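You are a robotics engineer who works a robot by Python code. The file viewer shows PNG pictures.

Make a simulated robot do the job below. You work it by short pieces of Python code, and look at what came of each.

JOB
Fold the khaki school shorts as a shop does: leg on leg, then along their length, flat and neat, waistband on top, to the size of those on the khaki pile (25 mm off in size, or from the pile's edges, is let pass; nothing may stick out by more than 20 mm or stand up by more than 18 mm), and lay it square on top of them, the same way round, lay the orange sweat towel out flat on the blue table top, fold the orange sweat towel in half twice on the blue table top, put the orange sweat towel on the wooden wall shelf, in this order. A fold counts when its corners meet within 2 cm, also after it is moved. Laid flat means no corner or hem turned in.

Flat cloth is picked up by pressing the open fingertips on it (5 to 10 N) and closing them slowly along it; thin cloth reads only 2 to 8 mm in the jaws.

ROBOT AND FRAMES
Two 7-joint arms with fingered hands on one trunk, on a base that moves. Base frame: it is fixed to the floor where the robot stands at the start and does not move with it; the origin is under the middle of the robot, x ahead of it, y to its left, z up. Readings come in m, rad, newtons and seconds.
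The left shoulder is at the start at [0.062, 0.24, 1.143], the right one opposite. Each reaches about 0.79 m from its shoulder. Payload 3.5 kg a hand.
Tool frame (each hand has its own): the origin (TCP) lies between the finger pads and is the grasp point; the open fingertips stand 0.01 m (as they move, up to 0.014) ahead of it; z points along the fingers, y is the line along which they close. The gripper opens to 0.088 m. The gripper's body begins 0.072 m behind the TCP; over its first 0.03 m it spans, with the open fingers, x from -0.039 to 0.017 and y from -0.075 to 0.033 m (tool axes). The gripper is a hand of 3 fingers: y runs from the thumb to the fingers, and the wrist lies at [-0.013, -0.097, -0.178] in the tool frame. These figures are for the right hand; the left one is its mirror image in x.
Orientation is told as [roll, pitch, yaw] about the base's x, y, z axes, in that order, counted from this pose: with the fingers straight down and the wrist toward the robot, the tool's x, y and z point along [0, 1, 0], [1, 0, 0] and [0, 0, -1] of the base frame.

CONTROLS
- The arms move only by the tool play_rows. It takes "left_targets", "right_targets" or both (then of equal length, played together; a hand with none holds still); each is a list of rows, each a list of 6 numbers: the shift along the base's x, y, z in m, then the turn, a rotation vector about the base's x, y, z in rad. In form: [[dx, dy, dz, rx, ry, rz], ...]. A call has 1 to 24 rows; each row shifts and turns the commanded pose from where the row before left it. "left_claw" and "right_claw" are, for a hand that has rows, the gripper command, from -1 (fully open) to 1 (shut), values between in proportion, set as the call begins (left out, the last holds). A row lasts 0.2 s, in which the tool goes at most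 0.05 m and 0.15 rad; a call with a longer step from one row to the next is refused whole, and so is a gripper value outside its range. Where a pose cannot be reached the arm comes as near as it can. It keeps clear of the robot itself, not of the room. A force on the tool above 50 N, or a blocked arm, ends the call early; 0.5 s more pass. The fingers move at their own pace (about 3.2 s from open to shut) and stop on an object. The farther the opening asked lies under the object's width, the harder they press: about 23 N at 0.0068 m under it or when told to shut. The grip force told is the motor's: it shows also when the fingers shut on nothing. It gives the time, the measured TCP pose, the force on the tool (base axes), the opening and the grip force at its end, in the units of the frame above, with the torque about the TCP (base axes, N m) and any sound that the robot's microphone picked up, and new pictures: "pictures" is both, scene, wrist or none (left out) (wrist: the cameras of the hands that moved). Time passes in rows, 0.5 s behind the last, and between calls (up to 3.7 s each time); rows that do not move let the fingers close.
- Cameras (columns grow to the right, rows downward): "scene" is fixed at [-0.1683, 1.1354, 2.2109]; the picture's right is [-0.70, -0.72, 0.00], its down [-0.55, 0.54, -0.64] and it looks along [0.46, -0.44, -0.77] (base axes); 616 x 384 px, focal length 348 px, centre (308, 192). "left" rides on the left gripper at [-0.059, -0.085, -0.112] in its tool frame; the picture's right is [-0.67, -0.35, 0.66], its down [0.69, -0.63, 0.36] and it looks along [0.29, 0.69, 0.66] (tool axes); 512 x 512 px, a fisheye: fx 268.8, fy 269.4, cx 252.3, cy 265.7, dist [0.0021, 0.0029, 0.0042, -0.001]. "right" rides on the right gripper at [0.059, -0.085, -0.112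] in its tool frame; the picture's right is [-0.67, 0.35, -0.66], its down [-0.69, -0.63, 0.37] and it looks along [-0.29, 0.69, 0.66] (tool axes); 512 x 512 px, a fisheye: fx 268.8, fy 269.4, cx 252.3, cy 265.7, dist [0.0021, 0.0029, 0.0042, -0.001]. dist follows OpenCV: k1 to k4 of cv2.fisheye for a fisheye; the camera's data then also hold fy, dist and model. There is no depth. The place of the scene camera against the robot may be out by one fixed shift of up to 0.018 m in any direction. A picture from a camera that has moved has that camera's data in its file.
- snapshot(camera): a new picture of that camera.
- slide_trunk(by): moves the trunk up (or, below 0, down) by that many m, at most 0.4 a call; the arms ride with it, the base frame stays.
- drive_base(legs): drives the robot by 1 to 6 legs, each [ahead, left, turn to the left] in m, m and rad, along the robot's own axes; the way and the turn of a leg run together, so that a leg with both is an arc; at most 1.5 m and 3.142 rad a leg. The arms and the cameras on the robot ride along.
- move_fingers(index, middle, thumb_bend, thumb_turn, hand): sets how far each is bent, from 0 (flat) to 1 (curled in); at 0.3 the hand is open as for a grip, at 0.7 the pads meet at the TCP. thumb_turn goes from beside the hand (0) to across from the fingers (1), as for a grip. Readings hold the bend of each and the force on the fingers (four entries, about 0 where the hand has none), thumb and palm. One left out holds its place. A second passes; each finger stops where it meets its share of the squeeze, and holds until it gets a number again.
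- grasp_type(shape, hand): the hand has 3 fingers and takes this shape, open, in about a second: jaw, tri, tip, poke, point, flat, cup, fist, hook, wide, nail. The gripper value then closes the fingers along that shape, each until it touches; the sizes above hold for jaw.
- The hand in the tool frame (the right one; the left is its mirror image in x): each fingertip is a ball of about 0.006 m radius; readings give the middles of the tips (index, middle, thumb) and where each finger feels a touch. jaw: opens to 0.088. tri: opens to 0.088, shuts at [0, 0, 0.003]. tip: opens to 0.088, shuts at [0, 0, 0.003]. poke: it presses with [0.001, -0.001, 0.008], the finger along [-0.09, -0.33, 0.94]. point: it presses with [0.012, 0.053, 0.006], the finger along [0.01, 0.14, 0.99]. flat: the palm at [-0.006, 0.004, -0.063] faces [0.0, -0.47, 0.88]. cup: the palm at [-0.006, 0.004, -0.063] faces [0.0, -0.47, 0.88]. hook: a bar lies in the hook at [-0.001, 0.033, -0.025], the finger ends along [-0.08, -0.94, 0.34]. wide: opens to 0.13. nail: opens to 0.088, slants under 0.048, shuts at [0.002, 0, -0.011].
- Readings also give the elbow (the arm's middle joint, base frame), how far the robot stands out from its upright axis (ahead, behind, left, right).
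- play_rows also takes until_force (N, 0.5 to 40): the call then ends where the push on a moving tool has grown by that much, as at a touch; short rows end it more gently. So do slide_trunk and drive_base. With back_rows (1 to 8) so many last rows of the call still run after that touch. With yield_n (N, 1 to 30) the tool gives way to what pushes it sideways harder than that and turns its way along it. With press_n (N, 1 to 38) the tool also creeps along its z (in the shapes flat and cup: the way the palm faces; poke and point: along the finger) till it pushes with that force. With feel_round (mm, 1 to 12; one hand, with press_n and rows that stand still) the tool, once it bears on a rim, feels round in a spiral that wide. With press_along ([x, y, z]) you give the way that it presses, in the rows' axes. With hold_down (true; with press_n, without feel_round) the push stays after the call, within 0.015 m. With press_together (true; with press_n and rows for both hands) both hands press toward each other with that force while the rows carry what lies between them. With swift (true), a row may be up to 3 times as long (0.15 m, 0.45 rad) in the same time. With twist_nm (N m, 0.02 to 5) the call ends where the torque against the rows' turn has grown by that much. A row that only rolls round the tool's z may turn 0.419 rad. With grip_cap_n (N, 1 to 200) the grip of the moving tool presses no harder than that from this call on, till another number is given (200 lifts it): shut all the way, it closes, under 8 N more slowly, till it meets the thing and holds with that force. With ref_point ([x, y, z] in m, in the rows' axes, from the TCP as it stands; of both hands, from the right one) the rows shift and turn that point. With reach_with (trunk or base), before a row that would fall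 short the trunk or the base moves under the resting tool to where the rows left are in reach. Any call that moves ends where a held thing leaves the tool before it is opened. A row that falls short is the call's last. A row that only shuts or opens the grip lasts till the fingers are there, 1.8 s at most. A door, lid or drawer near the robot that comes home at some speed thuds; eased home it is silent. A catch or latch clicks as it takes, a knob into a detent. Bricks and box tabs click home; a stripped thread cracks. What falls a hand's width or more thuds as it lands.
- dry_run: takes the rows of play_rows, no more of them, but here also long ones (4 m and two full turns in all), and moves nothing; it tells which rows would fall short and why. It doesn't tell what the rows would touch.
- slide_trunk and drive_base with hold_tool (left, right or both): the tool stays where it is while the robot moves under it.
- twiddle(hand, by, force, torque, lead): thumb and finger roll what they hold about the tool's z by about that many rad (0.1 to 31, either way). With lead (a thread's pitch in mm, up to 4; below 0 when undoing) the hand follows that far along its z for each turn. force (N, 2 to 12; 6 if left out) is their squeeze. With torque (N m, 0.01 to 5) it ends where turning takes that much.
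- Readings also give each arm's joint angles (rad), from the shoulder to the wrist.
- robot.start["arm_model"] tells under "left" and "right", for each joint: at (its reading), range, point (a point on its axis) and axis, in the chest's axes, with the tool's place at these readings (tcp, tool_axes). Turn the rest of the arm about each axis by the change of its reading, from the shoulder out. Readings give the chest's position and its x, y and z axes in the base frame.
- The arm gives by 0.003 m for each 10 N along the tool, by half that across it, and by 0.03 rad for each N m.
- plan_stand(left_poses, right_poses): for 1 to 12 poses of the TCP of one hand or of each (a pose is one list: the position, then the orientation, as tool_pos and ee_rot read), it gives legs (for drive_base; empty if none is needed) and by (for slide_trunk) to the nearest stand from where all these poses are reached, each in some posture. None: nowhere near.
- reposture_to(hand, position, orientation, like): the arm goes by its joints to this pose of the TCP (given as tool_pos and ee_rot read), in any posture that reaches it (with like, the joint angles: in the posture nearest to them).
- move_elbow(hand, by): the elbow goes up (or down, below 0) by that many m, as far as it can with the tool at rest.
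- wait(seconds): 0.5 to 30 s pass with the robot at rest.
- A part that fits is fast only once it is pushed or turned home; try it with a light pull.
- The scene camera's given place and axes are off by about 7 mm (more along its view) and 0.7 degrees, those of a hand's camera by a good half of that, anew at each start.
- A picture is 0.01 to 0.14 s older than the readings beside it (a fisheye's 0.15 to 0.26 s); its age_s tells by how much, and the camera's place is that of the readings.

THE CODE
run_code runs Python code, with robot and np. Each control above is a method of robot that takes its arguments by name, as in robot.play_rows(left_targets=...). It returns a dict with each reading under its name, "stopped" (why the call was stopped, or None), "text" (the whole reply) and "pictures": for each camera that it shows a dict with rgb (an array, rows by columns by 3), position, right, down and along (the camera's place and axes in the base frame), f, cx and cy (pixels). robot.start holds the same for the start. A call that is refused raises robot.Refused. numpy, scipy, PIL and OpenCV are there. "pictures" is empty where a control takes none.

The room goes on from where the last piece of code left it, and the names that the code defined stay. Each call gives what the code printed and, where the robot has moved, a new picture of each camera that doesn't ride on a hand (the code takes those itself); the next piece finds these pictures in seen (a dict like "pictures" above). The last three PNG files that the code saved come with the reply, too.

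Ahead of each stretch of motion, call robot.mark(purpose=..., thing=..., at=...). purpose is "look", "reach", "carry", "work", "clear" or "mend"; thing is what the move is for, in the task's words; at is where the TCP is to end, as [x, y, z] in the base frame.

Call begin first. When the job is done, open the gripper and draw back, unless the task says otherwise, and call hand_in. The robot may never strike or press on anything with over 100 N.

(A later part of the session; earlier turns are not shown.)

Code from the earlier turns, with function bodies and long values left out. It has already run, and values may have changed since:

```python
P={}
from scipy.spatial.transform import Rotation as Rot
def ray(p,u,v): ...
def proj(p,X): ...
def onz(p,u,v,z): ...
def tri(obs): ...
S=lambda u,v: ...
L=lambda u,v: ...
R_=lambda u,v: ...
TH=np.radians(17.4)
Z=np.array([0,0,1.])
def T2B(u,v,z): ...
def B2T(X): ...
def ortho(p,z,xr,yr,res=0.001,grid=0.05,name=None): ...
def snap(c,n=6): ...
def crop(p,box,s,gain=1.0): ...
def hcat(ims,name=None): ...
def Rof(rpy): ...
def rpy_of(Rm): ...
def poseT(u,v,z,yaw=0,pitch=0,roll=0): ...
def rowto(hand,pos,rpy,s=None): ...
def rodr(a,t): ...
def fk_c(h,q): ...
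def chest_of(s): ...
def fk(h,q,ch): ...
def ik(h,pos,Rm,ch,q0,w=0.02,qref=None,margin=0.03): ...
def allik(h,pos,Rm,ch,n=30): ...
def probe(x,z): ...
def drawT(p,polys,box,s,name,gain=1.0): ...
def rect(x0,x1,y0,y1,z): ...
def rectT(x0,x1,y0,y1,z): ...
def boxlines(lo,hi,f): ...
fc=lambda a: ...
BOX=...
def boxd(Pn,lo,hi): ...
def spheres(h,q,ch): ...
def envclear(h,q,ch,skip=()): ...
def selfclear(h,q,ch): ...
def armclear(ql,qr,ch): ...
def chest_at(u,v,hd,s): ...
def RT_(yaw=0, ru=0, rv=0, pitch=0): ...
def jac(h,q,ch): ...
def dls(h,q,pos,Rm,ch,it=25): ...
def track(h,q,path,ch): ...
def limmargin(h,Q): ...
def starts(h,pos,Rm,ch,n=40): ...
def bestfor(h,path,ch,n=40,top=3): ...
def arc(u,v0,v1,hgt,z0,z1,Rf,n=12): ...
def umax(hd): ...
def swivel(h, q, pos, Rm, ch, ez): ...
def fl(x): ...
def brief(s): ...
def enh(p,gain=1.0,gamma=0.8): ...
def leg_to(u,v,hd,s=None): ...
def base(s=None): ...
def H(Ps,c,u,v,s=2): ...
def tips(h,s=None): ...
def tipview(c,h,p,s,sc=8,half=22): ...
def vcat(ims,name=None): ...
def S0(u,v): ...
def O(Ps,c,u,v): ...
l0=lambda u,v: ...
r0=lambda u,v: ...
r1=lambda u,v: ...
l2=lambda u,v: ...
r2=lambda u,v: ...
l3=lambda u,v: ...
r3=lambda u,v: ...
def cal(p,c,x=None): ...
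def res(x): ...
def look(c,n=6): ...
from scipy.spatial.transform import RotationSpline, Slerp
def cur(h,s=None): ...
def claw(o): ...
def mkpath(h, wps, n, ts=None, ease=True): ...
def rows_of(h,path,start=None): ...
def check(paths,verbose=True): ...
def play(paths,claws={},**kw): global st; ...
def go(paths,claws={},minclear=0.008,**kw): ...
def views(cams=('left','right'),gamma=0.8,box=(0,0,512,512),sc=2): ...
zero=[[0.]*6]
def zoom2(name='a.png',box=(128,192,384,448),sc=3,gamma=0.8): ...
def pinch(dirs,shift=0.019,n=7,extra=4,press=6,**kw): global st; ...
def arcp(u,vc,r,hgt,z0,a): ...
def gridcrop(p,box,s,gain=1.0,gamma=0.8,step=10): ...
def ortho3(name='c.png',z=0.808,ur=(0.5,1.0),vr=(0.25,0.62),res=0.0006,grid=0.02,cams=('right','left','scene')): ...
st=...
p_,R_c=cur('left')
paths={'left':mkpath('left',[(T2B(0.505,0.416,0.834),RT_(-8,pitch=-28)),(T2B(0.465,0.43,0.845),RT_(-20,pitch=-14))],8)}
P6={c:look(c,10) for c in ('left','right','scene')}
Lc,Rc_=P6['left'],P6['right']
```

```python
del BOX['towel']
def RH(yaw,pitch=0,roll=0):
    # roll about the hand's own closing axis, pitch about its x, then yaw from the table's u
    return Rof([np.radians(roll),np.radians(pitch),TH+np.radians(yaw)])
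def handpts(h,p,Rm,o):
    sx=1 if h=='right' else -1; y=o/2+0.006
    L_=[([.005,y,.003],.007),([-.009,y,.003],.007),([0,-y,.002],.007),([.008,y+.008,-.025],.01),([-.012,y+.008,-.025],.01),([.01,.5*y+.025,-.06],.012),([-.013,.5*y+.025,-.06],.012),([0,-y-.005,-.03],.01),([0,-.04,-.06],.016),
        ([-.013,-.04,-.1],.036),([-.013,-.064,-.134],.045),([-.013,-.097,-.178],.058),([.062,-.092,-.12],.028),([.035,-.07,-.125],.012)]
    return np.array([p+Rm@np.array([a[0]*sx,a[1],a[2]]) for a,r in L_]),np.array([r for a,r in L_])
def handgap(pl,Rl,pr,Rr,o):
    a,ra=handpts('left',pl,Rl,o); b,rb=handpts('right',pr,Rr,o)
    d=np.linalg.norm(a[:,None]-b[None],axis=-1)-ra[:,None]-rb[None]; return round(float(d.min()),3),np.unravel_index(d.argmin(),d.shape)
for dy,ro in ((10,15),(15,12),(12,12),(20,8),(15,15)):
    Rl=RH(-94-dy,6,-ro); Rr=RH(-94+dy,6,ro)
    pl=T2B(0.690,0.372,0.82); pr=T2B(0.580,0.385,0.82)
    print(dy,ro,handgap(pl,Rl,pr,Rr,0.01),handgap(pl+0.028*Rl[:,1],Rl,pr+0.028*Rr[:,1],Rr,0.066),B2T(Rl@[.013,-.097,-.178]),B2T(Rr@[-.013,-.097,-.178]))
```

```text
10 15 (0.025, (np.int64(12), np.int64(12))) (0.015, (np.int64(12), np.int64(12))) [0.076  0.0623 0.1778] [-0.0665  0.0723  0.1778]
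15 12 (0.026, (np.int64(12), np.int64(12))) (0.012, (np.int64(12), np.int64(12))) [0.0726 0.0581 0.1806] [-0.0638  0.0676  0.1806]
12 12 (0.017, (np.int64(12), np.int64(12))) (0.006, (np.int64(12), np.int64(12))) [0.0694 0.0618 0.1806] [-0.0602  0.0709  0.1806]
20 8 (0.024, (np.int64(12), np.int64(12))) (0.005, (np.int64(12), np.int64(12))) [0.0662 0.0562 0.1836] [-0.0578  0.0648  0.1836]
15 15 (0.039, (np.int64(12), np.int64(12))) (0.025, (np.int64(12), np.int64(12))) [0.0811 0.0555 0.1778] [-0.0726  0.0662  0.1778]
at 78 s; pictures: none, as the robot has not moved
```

```python
RLb=RH(-94-13,5.5,-17); RRb=RH(-94+13,5.5,17)
# TCP from the thumb's place
thL=T2B(0.694,0.378,0.817); thR=T2B(0.580,0.395,0.817)
pLb=thL+RLb[:,1]*0.037+0.0*Z; pRb=thR+RRb[:,1]*0.039
print(B2T(pLb),B2T(pRb),handgap(pLb,RLb,pRb,RRb,0.066))
for h,p,Rm,o in (('left',pLb,RLb,0.063),('right',pRb,RRb,0.066)): print([B2T(x) for x in handpts(h,p,Rm,o)[0][:3]])
def relmove(h,ch_new,p1,R1,n=14):
    q=np.array(st[h+'_joint angles']); p0,R0_,_,_=fk(h,q,ch_new)
    sl=Slerp([0,1],Rot.from_matrix([R0_,R1]))
    return [(p0+(p1-p0)*t,sl(t).as_matrix()) for t in np.linspace(0,1,n)]
for bu,bv,hd in [(0.20,0.66,-45),(0.20,0.72,-50),(0.20,0.76,-60),(0.22,0.62,-40),(0.15,0.62,-40)]:
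    c=chest_at(bu,bv,hd,-0.1); Qs={}
    for h,p,Rm in (('left',pLb,RLb),('right',pRb,RRb)):
        pa=relmove(h,c,p+0.06*Z,Rm)+[(p,Rm),(p-0.028*Rm[:,1],Rm)]+[(p+T2B(-0.10*t,0.03+0.06*t,0.24*t),Rm) for t in np.linspace(0,1,8)]
        Q,e=track(h,np.array(st[h+'_joint angles']),pa,c); Qs[h]=Q
        print(bu,bv,hd,h,'%.4f'%e,min(envclear(h,q,c) for q in Q[13:]),min(selfclear(h,q,c) for q in Q[13:]),'%.2f'%limmargin(h,Q[10:]),np.round(Q[14],2),np.round(Q[-1],2))
    print('   ',min(armclear(a,b,c) for a,b in zip(Qs['left'][13:],Qs['right'][13:])))
```

```text
[0.6832 0.3428 0.8135] [0.5861 0.3567 0.8133] (0.03, (np.int64(12), np.int64(12)))
[array([0.6669, 0.3089, 0.8085]), array([0.6799, 0.3053, 0.8044]), array([0.6936, 0.3788, 0.8151])]
[array([0.5977, 0.3193, 0.8081]), array([0.5844, 0.3176, 0.804 ]), array([0.5805, 0.3953, 0.8151])]
0.2 0.66 -45 left 0.0003 (-0.02, 'fore-shelf') (0.133, 'cam-trunk') 0.27 [ 1.26  0.85 -0.74  1.49  2.09 -1.56  0.23] [ 1.68  1.2  -0.69  1.93  2.6  -1.74  0.82]
0.2 0.66 -45 right 0.0142 (0.059, 'hand-table') (-0.074, 'upper-trunk') 0.02 [ 2.84 -0.04 -2.47  1.85  1.89 -0.52  2.98] [ 2.95  0.68 -1.71  2.05  2.48 -1.59  2.98]
    (0.029, 'Lcam-Rcam')
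0.2 0.72 -50 left 0.0003 (-0.023, 'fore-shelf') (0.154, 'cam-trunk') 0.33 [ 1.29  0.82 -0.73  1.34  2.07 -1.55  0.21] [ 1.69  1.15 -0.71  1.83  2.53 -1.76  0.84]
0.2 0.72 -50 right 0.1022 (0.059, 'hand-table') (-0.026, 'fore-trunk') 0.02 [ 1.86  0.49 -1.5   1.77  1.55 -1.83  2.98] [ 2.91  0.73 -1.77  2.05  2.36 -1.51  2.84]
    (0.027, 'Lcam-Rcam')
0.2 0.76 -60 left 0.0003 (-0.029, 'fore-shelf') (0.182, 'cam-trunk') 0.33 [ 1.19  1.   -0.68  1.39  2.09 -1.49  0.22] [ 1.6   1.33 -0.66  1.86  2.53 -1.74  0.86]
0.2 0.76 -60 right 0.0001 (0.059, 'hand-table') (-0.002, 'wrist-trunk') 0.05 [ 1.8   0.31 -1.39  1.51  1.43 -1.75  2.67] [ 2.44  0.62 -1.3   1.89  2.24 -1.98  2.95]
    (0.034, 'Lcam-Rcam')
0.22 0.62 -40 left 0.0002 (-0.029, 'fore-shelf') (0.102, 'cam-trunk') 0.25 [ 1.25  0.82 -0.77  1.6   2.07 -1.56  0.28] [ 1.71  1.17 -0.68  2.02  2.61 -1.71  0.85]
0.22 0.62 -40 right 0.0633 (0.06, 'hand-table') (-0.08, 'upper-trunk') 0.02 [ 2.95 -0.09 -2.47  1.97  2.03 -0.46  2.98] [ 2.95  0.73 -1.69  2.08  2.58 -1.62  2.98]
    (0.012, 'Lcam-Rcam')
0.15 0.62 -40 left 0.0003 (-0.001, 'wrist-shelf') (0.171, 'cam-trunk') 0.17 [ 1.31  0.81 -0.76  1.32  2.19 -1.64  0.07] [ 1.67  1.21 -0.71  1.82  2.69 -1.82  0.65]
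0.15 0.62 -40 right 0.0212 (0.059, 'hand-table') (-0.051, 'elbow-trunk') 0.02 [ 2.71  0.03 -2.37  1.71  2.01 -0.78  2.97] [ 2.95  0.55 -1.76  1.87  2.54 -1.61  2.98]
    (0.025, 'Lcam-Rcam')
at 78 s; pictures: none, as the robot has not moved
```

```python
def trial(bu,bv,hd,RLx,RRx,du=-0.14,dv=0.0):
    c=chest_at(bu,bv,hd,-0.1); Qs={}; out=[]
    for h,th,Rm in (('left',thL,RLx),('right',thR,RRx)):
        p=th+Rm[:,1]*0.039
        pa=relmove(h,c,p+0.06*Z,Rm)+[(p,Rm),(p-0.028*Rm[:,1],Rm)]+[(p-0.028*Rm[:,1]+T2B(du*min(1,t*1.5),dv*t,0.23*t),Rm) for t in np.linspace(0,1,8)]
        Q,e=track(h,np.array(st[h+'_joint angles']),pa,c); Qs[h]=Q
        print(bu,bv,hd,h,'%.4f'%e,min(envclear(h,q,c) for q in Q[13:]),min(selfclear(h,q,c) for q in Q[13:]),'%.2f'%limmargin(h,Q[10:]),np.round(Q[14],2),np.round(Q[-1],2))
    print('   ',min(armclear(a,b,c) for a,b in zip(Qs['left'][13:],Qs['right'][13:])))
for b in [(0.12,0.76,-60),(0.15,0.82,-65),(0.10,0.70,-55)]:
    trial(*b,RLb,RRb)
print()
RL2=RH(-94-15,5.5,-14); RR2=RH(-94+28,5.5,8)
print(handgap(thL+RL2[:,1]*0.039,RL2,thR+RR2[:,1]*0.042,RR2,0.07))
for b in [(0.12,0.76,-60),(0.10,0.70,-55),(0.12,0.66,-45)]:
    trial(*b,RL2,RR2)
```

```text
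0.12 0.76 -60 left 0.0001 (-0.001, 'wrist-shelf') (0.207, 'upper-trunk') 0.37 [ 1.28  0.96 -0.68  1.02  2.21 -1.61 -0.03] [ 1.67  1.17 -0.75  1.52  2.49 -1.82  0.68]
0.12 0.76 -60 right 0.0002 (0.059, 'hand-table') (0.069, 'wrist-trunk') 0.14 [ 1.85  0.02 -1.35  0.98  1.39 -1.59  2.39] [ 2.22  0.57 -1.17  1.71  2.1  -2.11  2.81]
    (0.034, 'Lcam-Rcam')
0.15 0.82 -65 left 0.0002 (-0.001, 'wrist-shelf') (0.203, 'upper-trunk') 0.45 [ 1.3   0.94 -0.67  0.96  2.16 -1.58  0.  ] [ 1.69  1.12 -0.76  1.44  2.41 -1.81  0.73]
0.15 0.82 -65 right 0.0002 (0.059, 'hand-table') (0.093, 'upper-trunk') 0.38 [ 1.84  0.02 -1.31  0.9   1.34 -1.48  2.18] [ 2.15  0.6  -1.13  1.65  2.   -2.04  2.58]
    (0.034, 'Lcam-Rcam')
0.1 0.7 -55 left 0.0001 (-0.001, 'wrist-shelf') (0.209, 'upper-trunk') 0.30 [ 1.26  0.98 -0.69  1.08  2.26 -1.64 -0.06] [ 1.65  1.22 -0.74  1.59  2.56 -1.82  0.64]
0.1 0.7 -55 right 0.0001 (0.059, 'hand-table') (0.036, 'wrist-trunk') 0.05 [ 1.88  0.02 -1.39  1.07  1.45 -1.7   2.6 ] [ 2.51  0.58 -1.47  1.76  2.2  -1.82  2.84]
    (0.034, 'Lcam-Rcam')

(0.019, (np.int64(12), np.int64(12)))
0.12 0.76 -60 left 0.0001 (-0.001, 'wrist-shelf') (0.207, 'upper-trunk') 0.39 [ 1.28  0.97 -0.69  1.06  2.18 -1.59 -0.06] [ 1.69  1.17 -0.76  1.53  2.47 -1.82  0.65]
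0.12 0.76 -60 right 0.0003 (0.061, 'hand-table') (0.082, 'upper-trunk') 0.34 [ 1.88 -0.06 -1.32  0.79  1.43 -1.51  1.93] [ 2.22  0.54 -1.16  1.62  2.11 -2.08  2.42]
    (0.025, 'Lcam-Rcam')
0.1 0.7 -55 left 0.0001 (-0.001, 'wrist-shelf') (0.211, 'upper-trunk') 0.32 [ 1.26  1.   -0.7   1.13  2.23 -1.62 -0.09] [ 1.67  1.22 -0.75  1.61  2.54 -1.82  0.61]
0.1 0.7 -55 right 0.0002 (0.061, 'hand-table') (0.05, 'wrist-trunk') 0.31 [ 1.9  -0.04 -1.35  0.9   1.48 -1.62  2.14] [ 2.29  0.52 -1.2   1.68  2.21 -2.13  2.63]
    (0.025, 'Lcam-Rcam')
0.12 0.66 -45 left 0.0001 (-0.001, 'wrist-shelf') (0.193, 'cam-trunk') 0.34 [ 1.34  0.83 -0.75  1.16  2.18 -1.64 -0.05] [ 1.75  1.04 -0.8   1.62  2.52 -1.81  0.63]
0.12 0.66 -45 right 0.0001 (0.061, 'hand-table') (0.017, 'wrist-trunk') 0.04 [ 1.86  0.26 -1.42  1.38  1.59 -1.82  2.56] [ 2.38  0.72 -1.29  1.94  2.38 -2.13  2.88]
    (0.024, 'Lcam-Rcam')
at 78 s; pictures: none, as the robot has not moved
```

```python
RLb=RH(-94-14,5.5,-15); RRb=RH(-94+22,5.5,11)
pLb=thL+RLb[:,1]*0.038; pRb=thR+RRb[:,1]*0.041
print(B2T(pLb),B2T(pRb),handgap(pLb,RLb,pRb,RRb,0.068))
tgt=(0.14,0.79,-62)
def carry_tf(b_from,b_to):
    # rigid map of poses riding with the base
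    Rz=Rot.from_euler('z',np.radians(b_to[2]-b_from[2])).as_matrix(); a=T2B(b_from[0],b_from[1],0); b=T2B(b_to[0],b_to[1],0)
    return lambda p,Rm:(Rz@(p-a)+b,Rz@Rm)
back=carry_tf(tgt,base())
off=T2B(-0.07,0.03,0.075)
wL=back(pLb+off,RLb); wR=back(pRb+off,RRb)
print(B2T(wL[0]),B2T(wR[0]))
pl0,Rl0=cur('left')
paths={'left':mkpath('left',[(T2B(0.475,0.45,0.885),RH(-30,-6,-4)),wL],18),'right':mkpath('right',[wR],18)}
check(paths)
def drivecheck(qs,b1,n=8,s=-0.1):
    b0=base(); lg=leg_to(*b1); out=[]
    for t in np.linspace(0,1,n):
        th=lg[2]*t; k=t if abs(lg[2])<1e-4 else np.sin(th/2)/(lg[2]/2)
        d=Rot.from_euler('z',np.radians(b0[2])+th/2).apply([lg[0]*k,lg[1]*k,0])
        bt=(b0[0]+d[0],b0[1]+d[1],b0[2]+np.degrees(th)); f=carry_tf(b0,bt); c=f(*chest_of(st))
        print(np.round(bt,3),[(envclear(h,q,c),np.round(B2T(fk(h,q,c)[0]),3)) for h,q in qs.items()])
qs={h:track(h,np.array(st[h+'_joint angles']),paths[h],chest_of(st))[0][-1] for h in paths}
drivecheck(qs,tgt)
```

```text
[0.6823 0.342  0.8134] [0.5926 0.3562 0.8131] (0.021, (np.int64(12), np.int64(12)))
[0.588  0.4875 0.8884] [0.5086 0.4433 0.8881]
left ikerr 0.0000 (0.098, 'fore-table') (0.118, 'wrist-trunk') lim 0.13 maxstep 0.012 0.073 qend [ 1.22  1.07 -0.53  1.5   2.16 -1.69  0.41] elbow [0.441 0.794 0.977]
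right ikerr 0.0004 (0.135, 'hand-table') (0.112, 'upper-trunk') lim 0.27 maxstep 0.022 0.032 qend [ 1.96  0.29 -1.31  1.43  1.64 -1.8   2.38] elbow [0.268 0.203 1.069]
arms (0.022, 'Lcam-Rcam')
dry: ['every row is in reach']
[ -0.042   0.525 -23.93 ] [((0.112, 'wrist-shelf'), array([0.588, 0.487, 0.888])), ((0.135, 'hand-table'), array([0.508, 0.443, 0.888]))]
[ -0.027   0.57  -29.368] [((0.095, 'wrist-shelf'), array([0.596, 0.472, 0.888])), ((0.135, 'hand-table'), array([0.513, 0.436, 0.888]))]
[ -0.008   0.612 -34.807] [((0.081, 'wrist-shelf'), array([0.603, 0.457, 0.888])), ((0.135, 'hand-table'), array([0.516, 0.428, 0.888]))]
[  0.014   0.653 -40.245] [((0.068, 'wrist-shelf'), array([0.608, 0.44 , 0.888])), ((0.135, 'hand-table'), array([0.519, 0.42 , 0.888]))]
[  0.041   0.692 -45.683] [((0.057, 'wrist-shelf'), array([0.611, 0.423, 0.888])), ((0.135, 'hand-table'), array([0.521, 0.412, 0.888]))]
[  0.071   0.728 -51.122] [((0.049, 'wrist-shelf'), array([0.613, 0.406, 0.888])), ((0.135, 'hand-table'), array([0.522, 0.403, 0.888]))]
[  0.104   0.76  -56.56 ] [((0.043, 'wrist-shelf'), array([0.614, 0.389, 0.888])), ((0.135, 'hand-table'), array([0.523, 0.395, 0.888]))]
[  0.14    0.79  -61.998] [((0.039, 'wrist-shelf'), array([0.612, 0.372, 0.888])), ((0.135, 'hand-table'), array([0.522, 0.386, 0.888]))]
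at 78 s; pictures: scene
```

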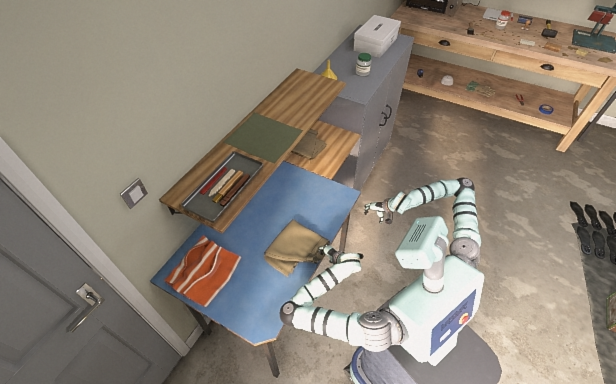

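```python
robot.mark(purpose='reach',thing='folded khaki school shorts, middle edge',at=fl(pLb))
if go(paths,{'left':0.066,'right':0.07}):
    P7={c:look(c,6) for c in ('left','right')}
    st=robot.drive_base(legs=[leg_to(*tgt)]); brief(st); print(base())
    views(); P8=dict(P); ortho3(z=0.815,ur=(0.45,0.85),vr=(0.25,0.62))
```

```text
left ikerr 0.0000 (0.098, 'fore-table') (0.118, 'wrist-trunk') lim 0.13 maxstep 0.012 0.073 qend [ 1.22  1.07 -0.53  1.5   2.16 -1.69  0.41] elbow [0.441 0.794 0.977]
right ikerr 0.0004 (0.135, 'hand-table') (0.112, 'upper-trunk') lim 0.27 maxstep 0.022 0.032 qend [ 1.96  0.29 -1.31  1.43  1.64 -1.8   2.38] elbow [0.268 0.203 1.069]
arms (0.022, 'Lcam-Rcam')
dry: ['every row is in reach']
t 82.9 stopped None
left T [0.588  0.488  0.8876] rot [-0.264, 0.094, -0.911] F [-2.1, 0.6, 0.4] open 0.065 grip 0.1 ff [0.0, 0.0, 0.0, 0.0, 0.0, 0.1] q [1.229, 1.082, -0.545, 1.524, 2.159, -1.674, 0.419] (0.114, 'wrist-shelf')
right T [0.5086 0.4433 0.8885] rot [0.192, 0.093, -0.285] F [-0.1, 0.7, -1.4] open 0.0684 grip 0.0 ff [0.0, 0.1, 0.0, 0.0, 0.0, 0.0] q [1.974, 0.309, -1.318, 1.457, 1.649, -1.789, 2.393] (0.138, 'hand-table')
  >> left joints allow a turn about the tool's z of: [0.873, -2.443]
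  >> right joints allow a turn about the tool's z of: [0.698, -2.618]
t 85.5 stopped None
left T [0.6133 0.3733 0.8874] rot [-0.265, 0.093, -1.574] F [-0.4, -0.1, 0.6] open 0.065 grip 0.1 ff [0.0, 0.1, 0.0, 0.0, 0.0, 0.0] q [1.229, 1.08, -0.545, 1.522, 2.159, -1.674, 0.417] (0.039, 'wrist-shelf')
right T [0.5232 0.3874 0.8885] rot [0.19, 0.093, -0.948] F [0.4, 0.8, -0.4] open 0.0684 grip 0.1 ff [0.1, 0.1, 0.0, 0.0, 0.0, 0.1] q [1.976, 0.307, -1.318, 1.456, 1.651, -1.791, 2.393] (0.139, 'hand-table')
(np.float64(0.1393), np.float64(0.7913), np.float64(-62.15))
at 85 s; pictures: scene, a.png, b.png, c.png
```

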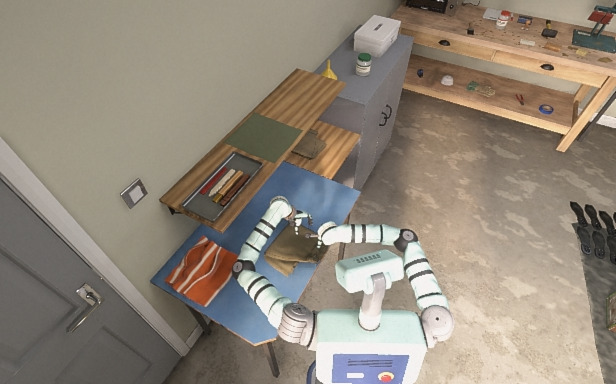

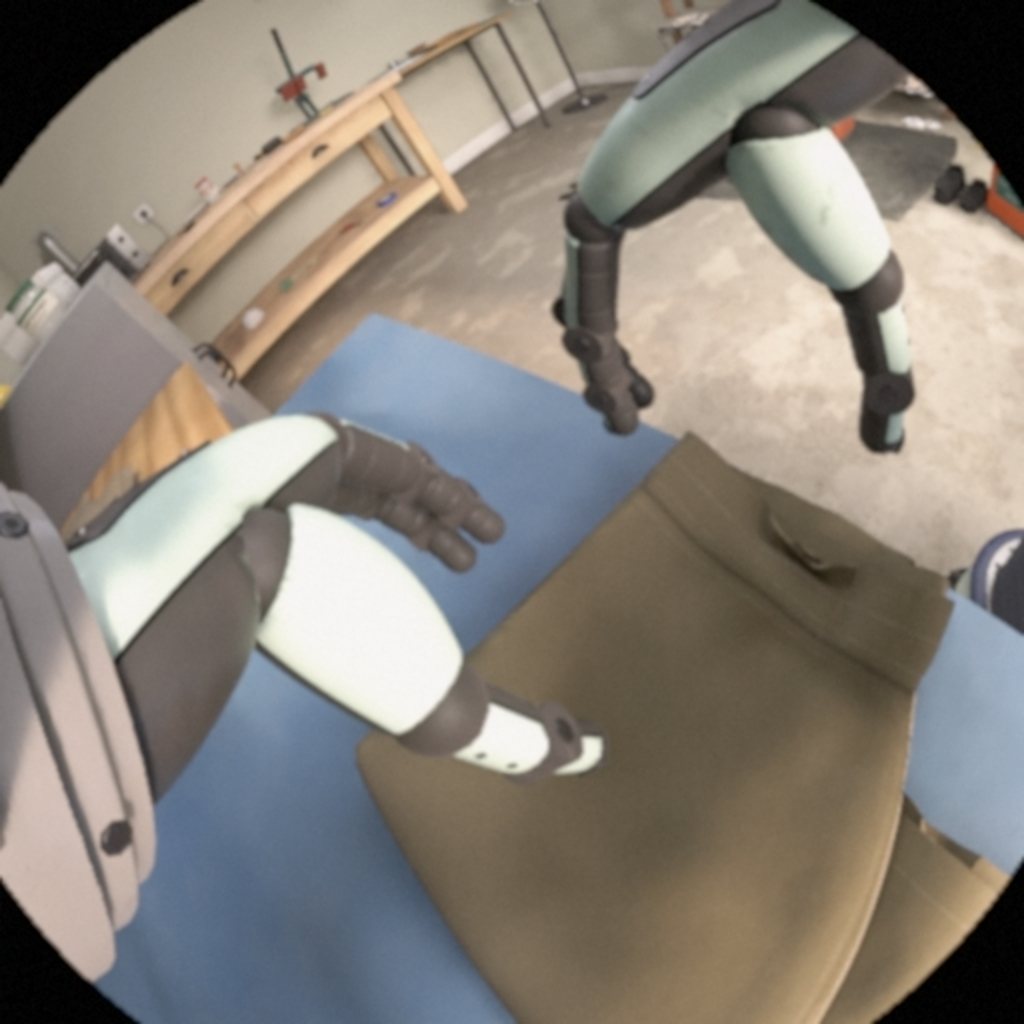

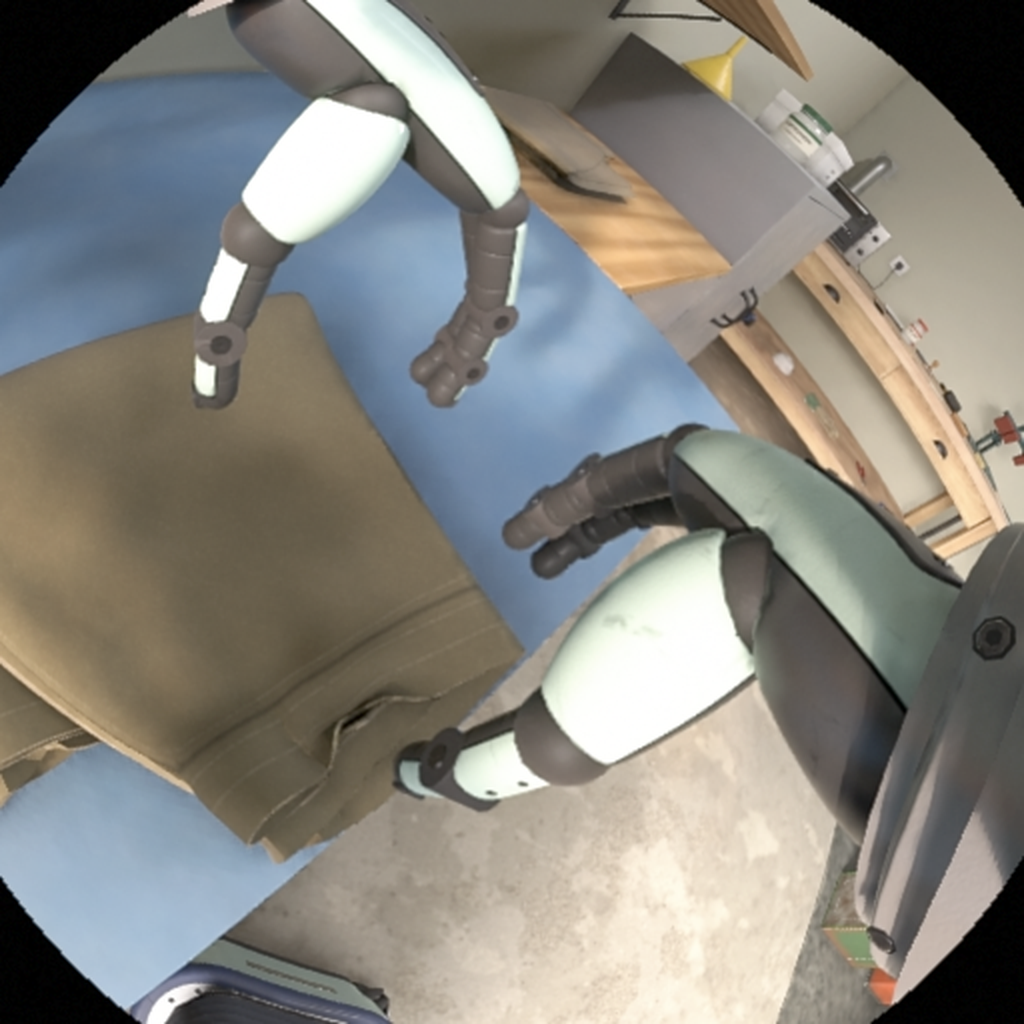

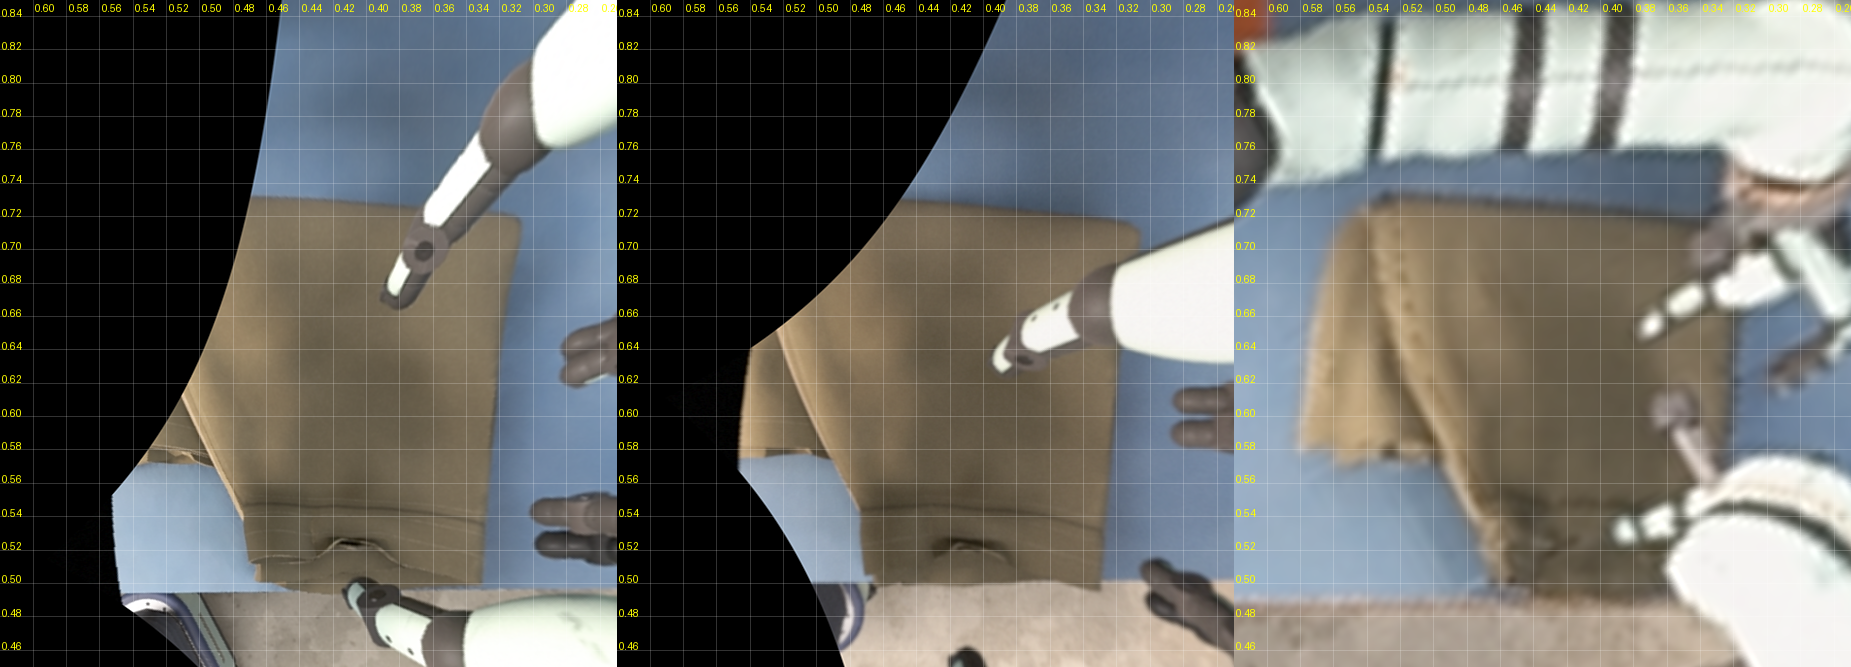

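```python
thL=T2B(0.694,0.376,0.819); thR=T2B(0.579,0.393,0.819)
pLb=thL+RLb[:,1]*0.039; pRb=thR+RRb[:,1]*0.044
for h,p,Rm,o in (('left',pLb,RLb,0.066),('right',pRb,RRb,0.075)): print([B2T(x) for x in handpts(h,p,Rm,o)[0][:3]])
paths={h:mkpath(h,[(p+T2B(-0.012,0.0,0.036),Rm),(p+0.004*Z,Rm)],10) for h,p,Rm in (('left',pLb,RLb),('right',pRb,RRb))}
if go(paths,{'left':0.067,'right':0.076}):
    print([B2T(t) for t in tips('left')],[B2T(t) for t in tips('right')])
    views()
```

```text
[array([0.6647, 0.304 , 0.8099]), array([0.6777, 0.3002, 0.8063]), array([0.6936, 0.3763, 0.8171])]
[array([0.6111, 0.312 , 0.8086]), array([0.5979, 0.308 , 0.806 ]), array([0.5795, 0.3928, 0.817 ])]
left ikerr 0.0004 (0.018, 'wrist-shelf') (0.203, 'upper-trunk') lim 0.70 maxstep 0.014 0.002 qend [ 1.26  0.9  -0.54  1.04  2.08 -1.68  0.04] elbow [0.665 0.665 0.955]
right ikerr 0.0004 (0.066, 'hand-table') (0.092, 'upper-trunk') lim 0.41 maxstep 0.014 0.001 qend [ 1.88  0.01 -1.33  0.86  1.44 -1.5   2.02] elbow [0.237 0.4   1.022]
arms (0.024, 'Lcam-Rcam')
dry: ['every row is in reach']
t 88.0 stopped None
left T [0.6808 0.3385 0.8195] rot [-0.264, 0.099, -1.585] F [-1.4, 0.5, 2.1] open 0.0658 grip 0.2 ff [0.0, 0.0, 0.0, 0.0, 0.1, 0.0] q [1.262, 0.909, -0.545, 1.058, 2.089, -1.684, 0.056] (0.048, 'wrist-shelf')
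right T [0.5919 0.3506 0.8185] rot [0.19, 0.093, -0.948] F [-0.5, 0.3, 0.3] open 0.0748 grip 0.1 ff [0.0, 0.0, 0.0, 0.1, 0.0, 0.0] q [1.88, 0.024, -1.321, 0.888, 1.428, -1.517, 2.028] (0.069, 'hand-table')
  >> left joints allow a turn about the tool's z of: [0.524, -2.443]
  >> right joints allow a turn about the tool's z of: [0.175, -1.745]
[array([0.663 , 0.3041, 0.8146]), array([0.6779, 0.2992, 0.81  ]), array([0.6929, 0.3772, 0.8213])] [array([0.61  , 0.3112, 0.8126]), array([0.5981, 0.3061, 0.8096]), array([0.5777, 0.394 , 0.8206])]
at 88 s; pictures: scene, a.png, b.png
```

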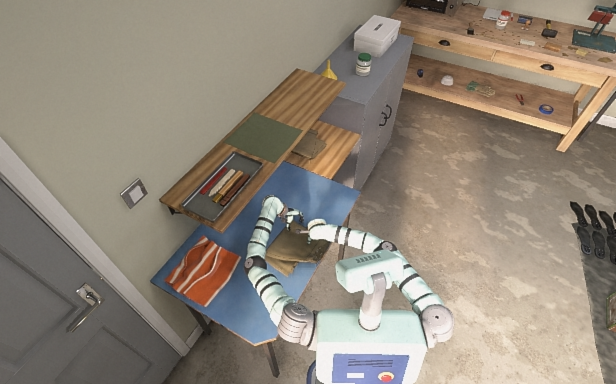

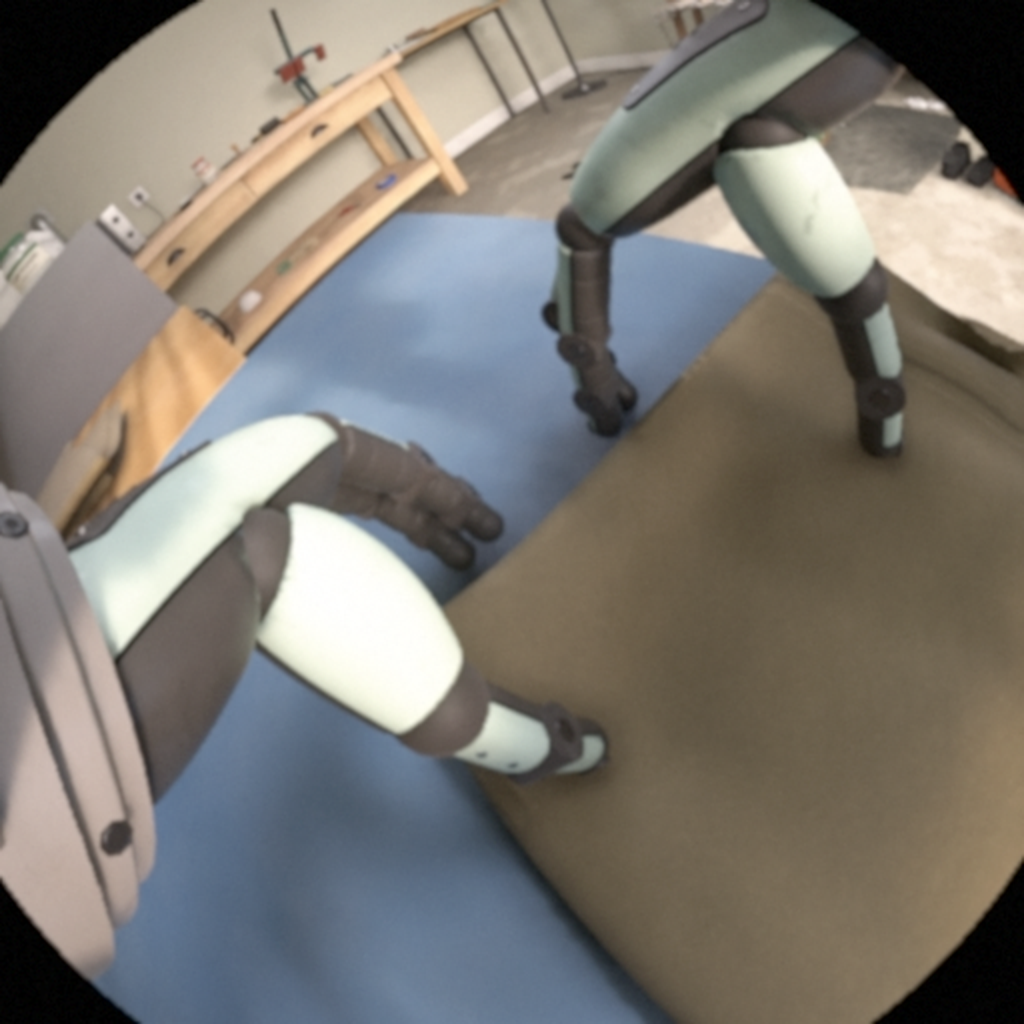

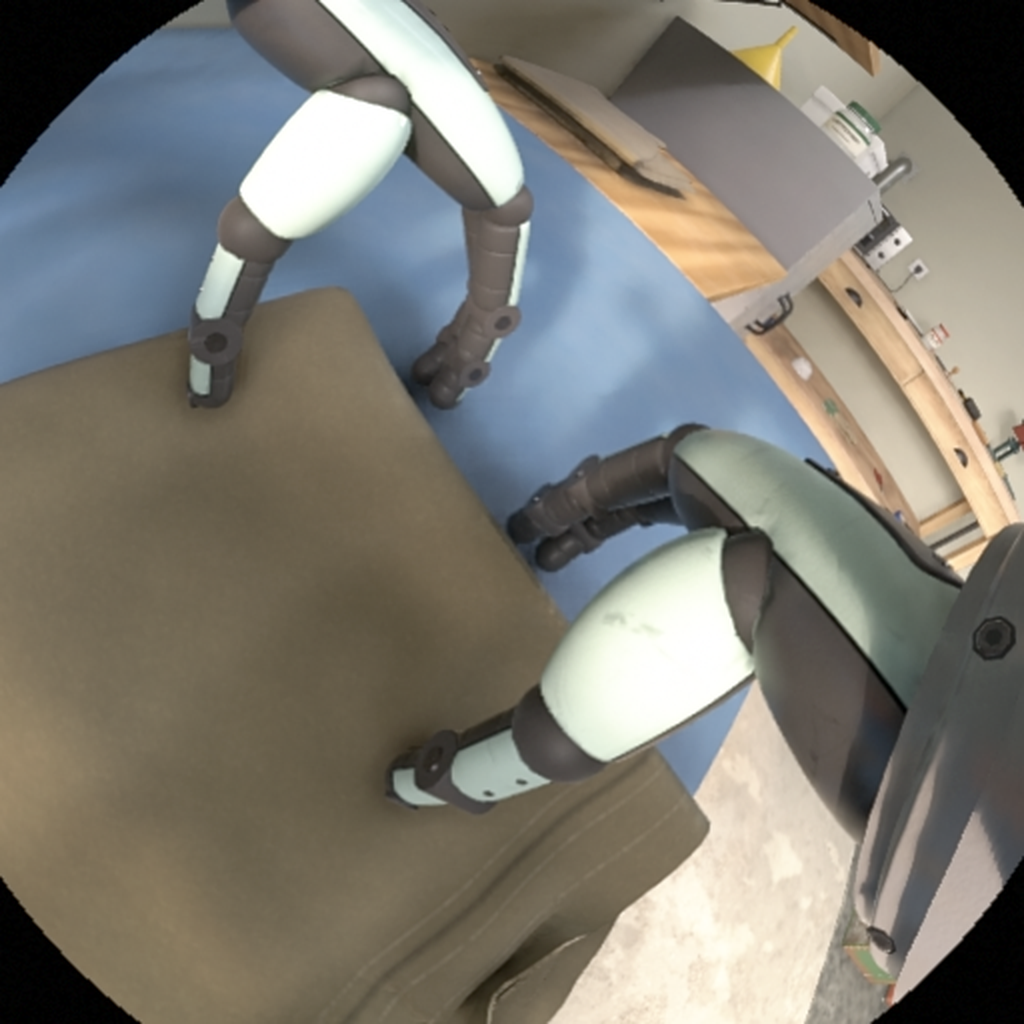

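```python
robot.mark(purpose='work',thing='folded khaki school shorts: pinch the middle edge',at=fl(T2B(0.688,0.363,0.815)))
dn=[[0,0,-0.0017,0,0,0]]*2
st=robot.play_rows(left_targets=dn+zero*3,right_targets=dn+zero*3,press_n=6,press_along=[0,0,-1]); brief(st)
print([B2T(t) for t in tips('left')],[B2T(t) for t in tips('right')])
def hy(h):
    y=cur(h)[1][:,1].copy(); y[2]=0; return y/np.linalg.norm(y)
pinch({'left':-hy('left')*0.025/0.03,'right':-hy('right')},shift=0.03,n=11,extra=3,press=6,press_along=[0,0,-1],grip_cap_n=13)
print([B2T(t) for t in tips('left')],[B2T(t) for t in tips('right')])
views()
```

```text
t 89.5 stopped None
left T [0.6805 0.3387 0.8162] rot [-0.262, 0.096, -1.583] F [-1.4, -0.1, 4.7] open 0.0661 grip 0.1 ff [0.1, 3.6, 0.0, 0.1, 0.0, 0.1] q [1.257, 0.902, -0.541, 1.047, 2.08, -1.676, 0.042] (0.051, 'wrist-shelf')
right T [0.5919 0.3506 0.8155] rot [0.19, 0.082, -0.948] F [0.8, -0.6, 8.2] open 0.0745 grip 0.1 ff [0.0, 6.7, 0.0, 0.0, 0.0, 0.0] q [1.873, 0.017, -1.326, 0.88, 1.41, -1.504, 2.026] (0.066, 'hand-table')
  >> left_mean force: [-1.26, 0.1, 4.23]
  >> left_touch: [-, [0.0125, 0.0402, 0.0103], -]
  >> right_mean force: [0.86, -0.56, 8.02]
  >> right_touch: [-, [-0.0119, 0.0459, 0.0104], -]
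  >> left joints allow a turn about the tool's z of: [0.524, -2.443]
  >> right joints allow a turn about the tool's z of: [0.175, -1.745]
[array([0.6628, 0.3043, 0.8114]), array([0.676 , 0.2991, 0.8068]), array([0.6925, 0.3774, 0.8179])] [array([0.61  , 0.3111, 0.8101]), array([0.5981, 0.306 , 0.8071]), array([0.5777, 0.394 , 0.8171])]
t 93.0 stopped None
left T [0.6872 0.3626 0.8167] rot [-0.264, 0.098, -1.583] F [-4.2, -2.2, 5.4] open 0.0026 grip 10.9 ff [0.0, 0.0, 0.1, 0.0, 0.0, 0.1] q [1.189, 0.972, -0.518, 1.148, 2.117, -1.677, 0.063] (0.049, 'wrist-shelf')
right T [0.5829 0.3791 0.8152] rot [0.195, 0.096, -0.953] F [3.7, 0.3, 5.8] open 0.0096 grip 0.4 ff [0.0, 0.0, 0.0, 0.0, 0.0, 0.1] q [1.869, 0.045, -1.332, 1.026, 1.433, -1.59, 2.168] (0.066, 'hand-table')
  >> left_mean force: [-3.58, -2.95, 7.58]
  >> right_mean force: [3.66, 0.01, 7.32]
  >> left joints allow a turn about the tool's z of: [0.524, -2.618]
  >> right joints allow a turn about the tool's z of: [0.175, -1.92]
[array([0.6809, 0.3622, 0.815 ]), array([0.6942, 0.3554, 0.8096]), array([0.6915, 0.3813, 0.8164])] [array([0.5908, 0.3729, 0.8109]), array([0.5759, 0.3719, 0.8085]), array([0.5783, 0.3969, 0.8143])]
at 94 s; pictures: scene, a.png, b.png
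```

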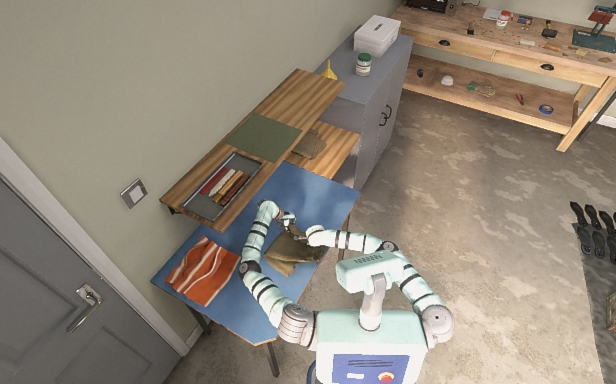

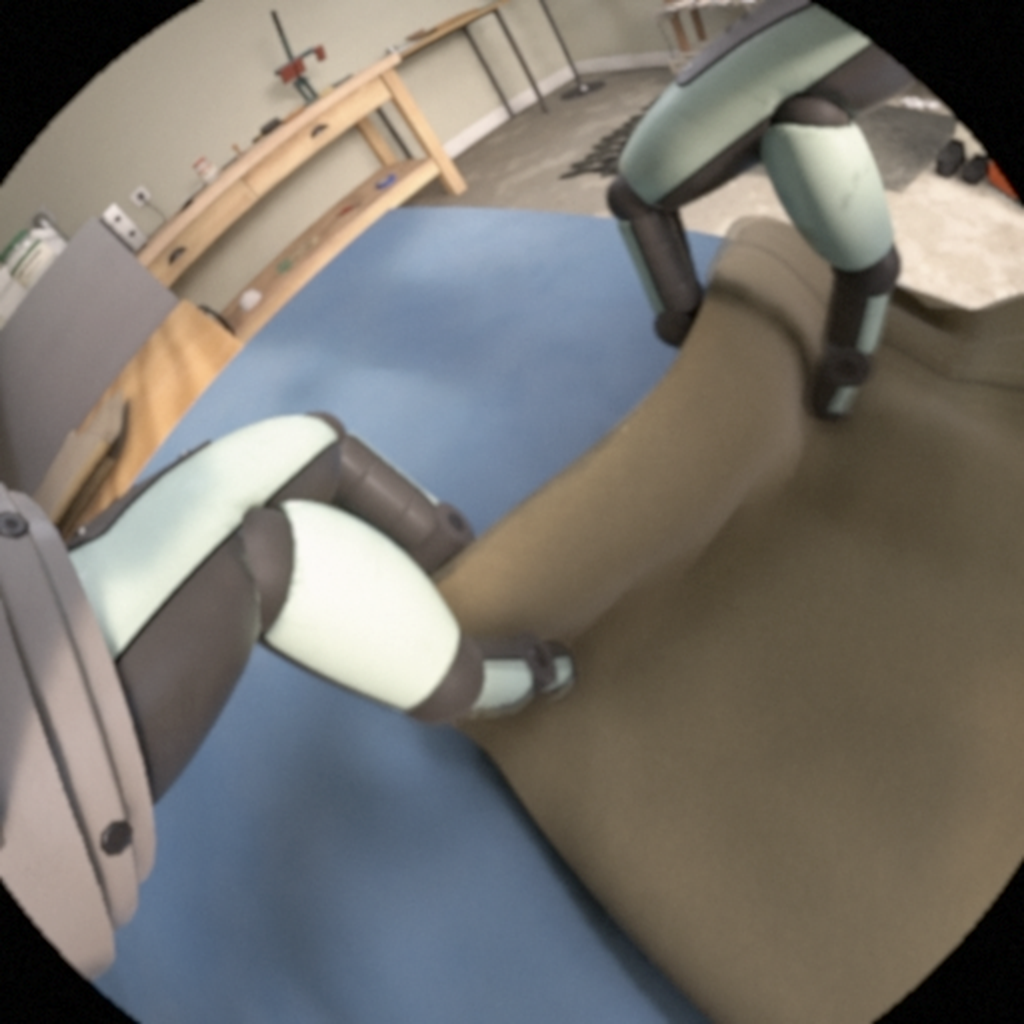

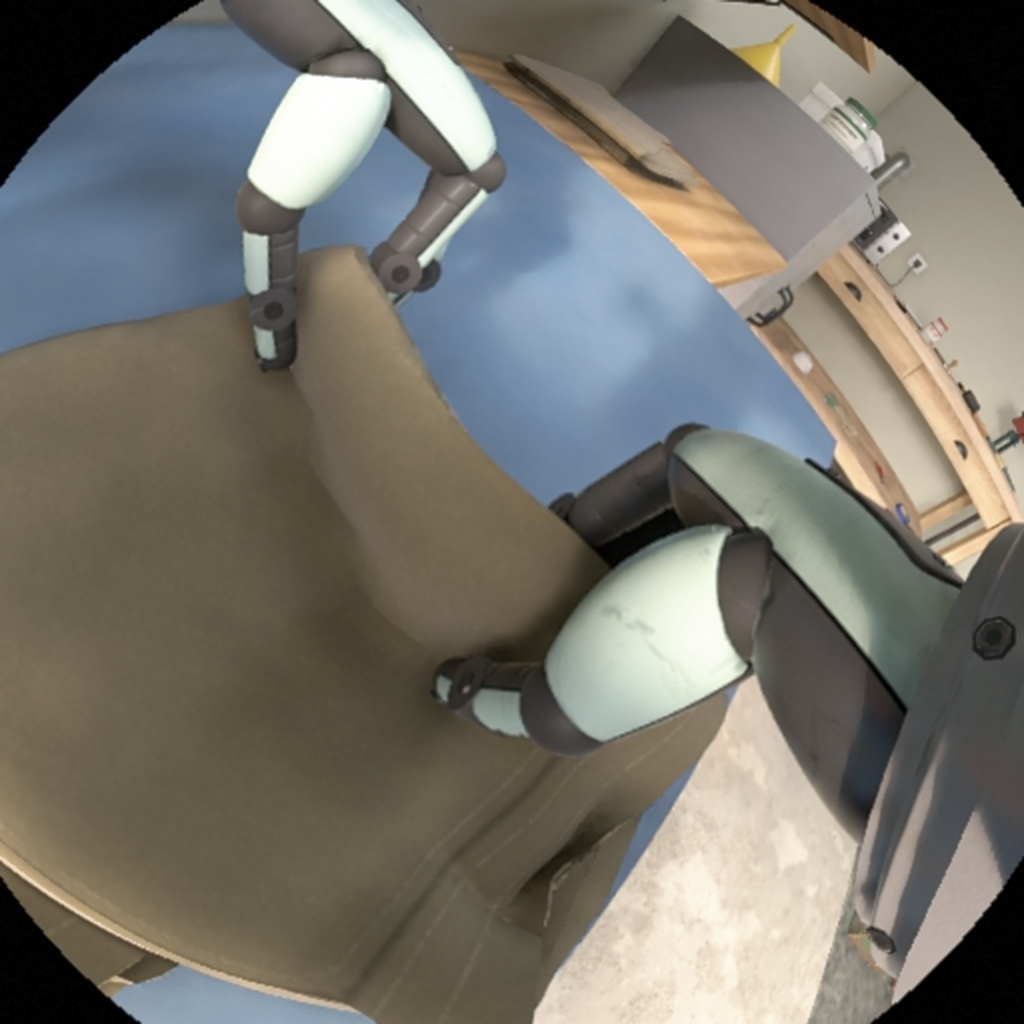

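```python
up=[[0,0,0.0008,0,0,0]]*3
st=robot.play_rows(left_targets=up,right_targets=up,left_claw=1.0,right_claw=1.0); brief(st)
print([B2T(t) for t in tips('left')],[B2T(t) for t in tips('right')])
GRIP0={h:cur(h) for h in ('left','right')}
if st['right_finger_force']>6:
    robot.mark(purpose='carry',thing='folded khaki school shorts',at=fl(T2B(1.0,-0.12,0.845)))
    paths={h:mkpath(h,[(cur(h)[0]+T2B(-0.012,0.003,0.03),cur(h)[1]),(cur(h)[0]+T2B(-0.05,0.02,0.085),cur(h)[1])],7) for h in ('left','right')}
    go(paths)
views(); crop(look('scene'),(220,170,370,320),7).save('c.png')
```

```text
t 94.7 stopped None
left T [0.6873 0.3631 0.8179] rot [-0.265, 0.098, -1.585] F [-4.1, -1.0, 3.9] open 0.0 grip 12.6 ff [0.0, 0.0, 0.0, 0.0, 0.0, 0.0] q [1.19, 0.976, -0.518, 1.152, 2.119, -1.681, 0.066] (0.048, 'wrist-shelf')
right T [0.5828 0.3795 0.8164] rot [0.194, 0.096, -0.953] F [1.9, -0.1, 3.4] open 0.0038 grip 13.1 ff [0.0, 0.0, 0.1, 0.0, 0.0, 0.0] q [1.871, 0.047, -1.332, 1.031, 1.436, -1.595, 2.173] (0.067, 'hand-table')
  >> left joints allow a turn about the tool's z of: [0.524, -2.618]
  >> right joints allow a turn about the tool's z of: [0.175, -1.92]
[array([0.6813, 0.3647, 0.8171]), array([0.6938, 0.3576, 0.811 ]), array([0.6899, 0.3792, 0.8171])] [array([0.5905, 0.3777, 0.8141]), array([0.5767, 0.3749, 0.8112]), array([0.5805, 0.394 , 0.8167])]
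left ikerr 0.0003 (0.006, 'wrist-shelf') (0.211, 'upper-trunk') lim 0.63 maxstep 0.019 0.000 qend [ 1.25  1.11 -0.53  1.45  2.24 -1.74  0.36] elbow [0.691 0.712 0.989]
right ikerr 0.0003 (0.073, 'hand-table') (0.096, 'upper-trunk') lim 0.46 maxstep 0.019 0.000 qend [ 1.98  0.25 -1.27  1.39  1.67 -1.84  2.4 ] elbow [0.197 0.355 1.074]
arms (0.04, 'Lcam-Rcam')
dry: ['every row is in reach']
NOT MOVED
at 95 s; pictures: scene, a.png, b.png, c.png
```

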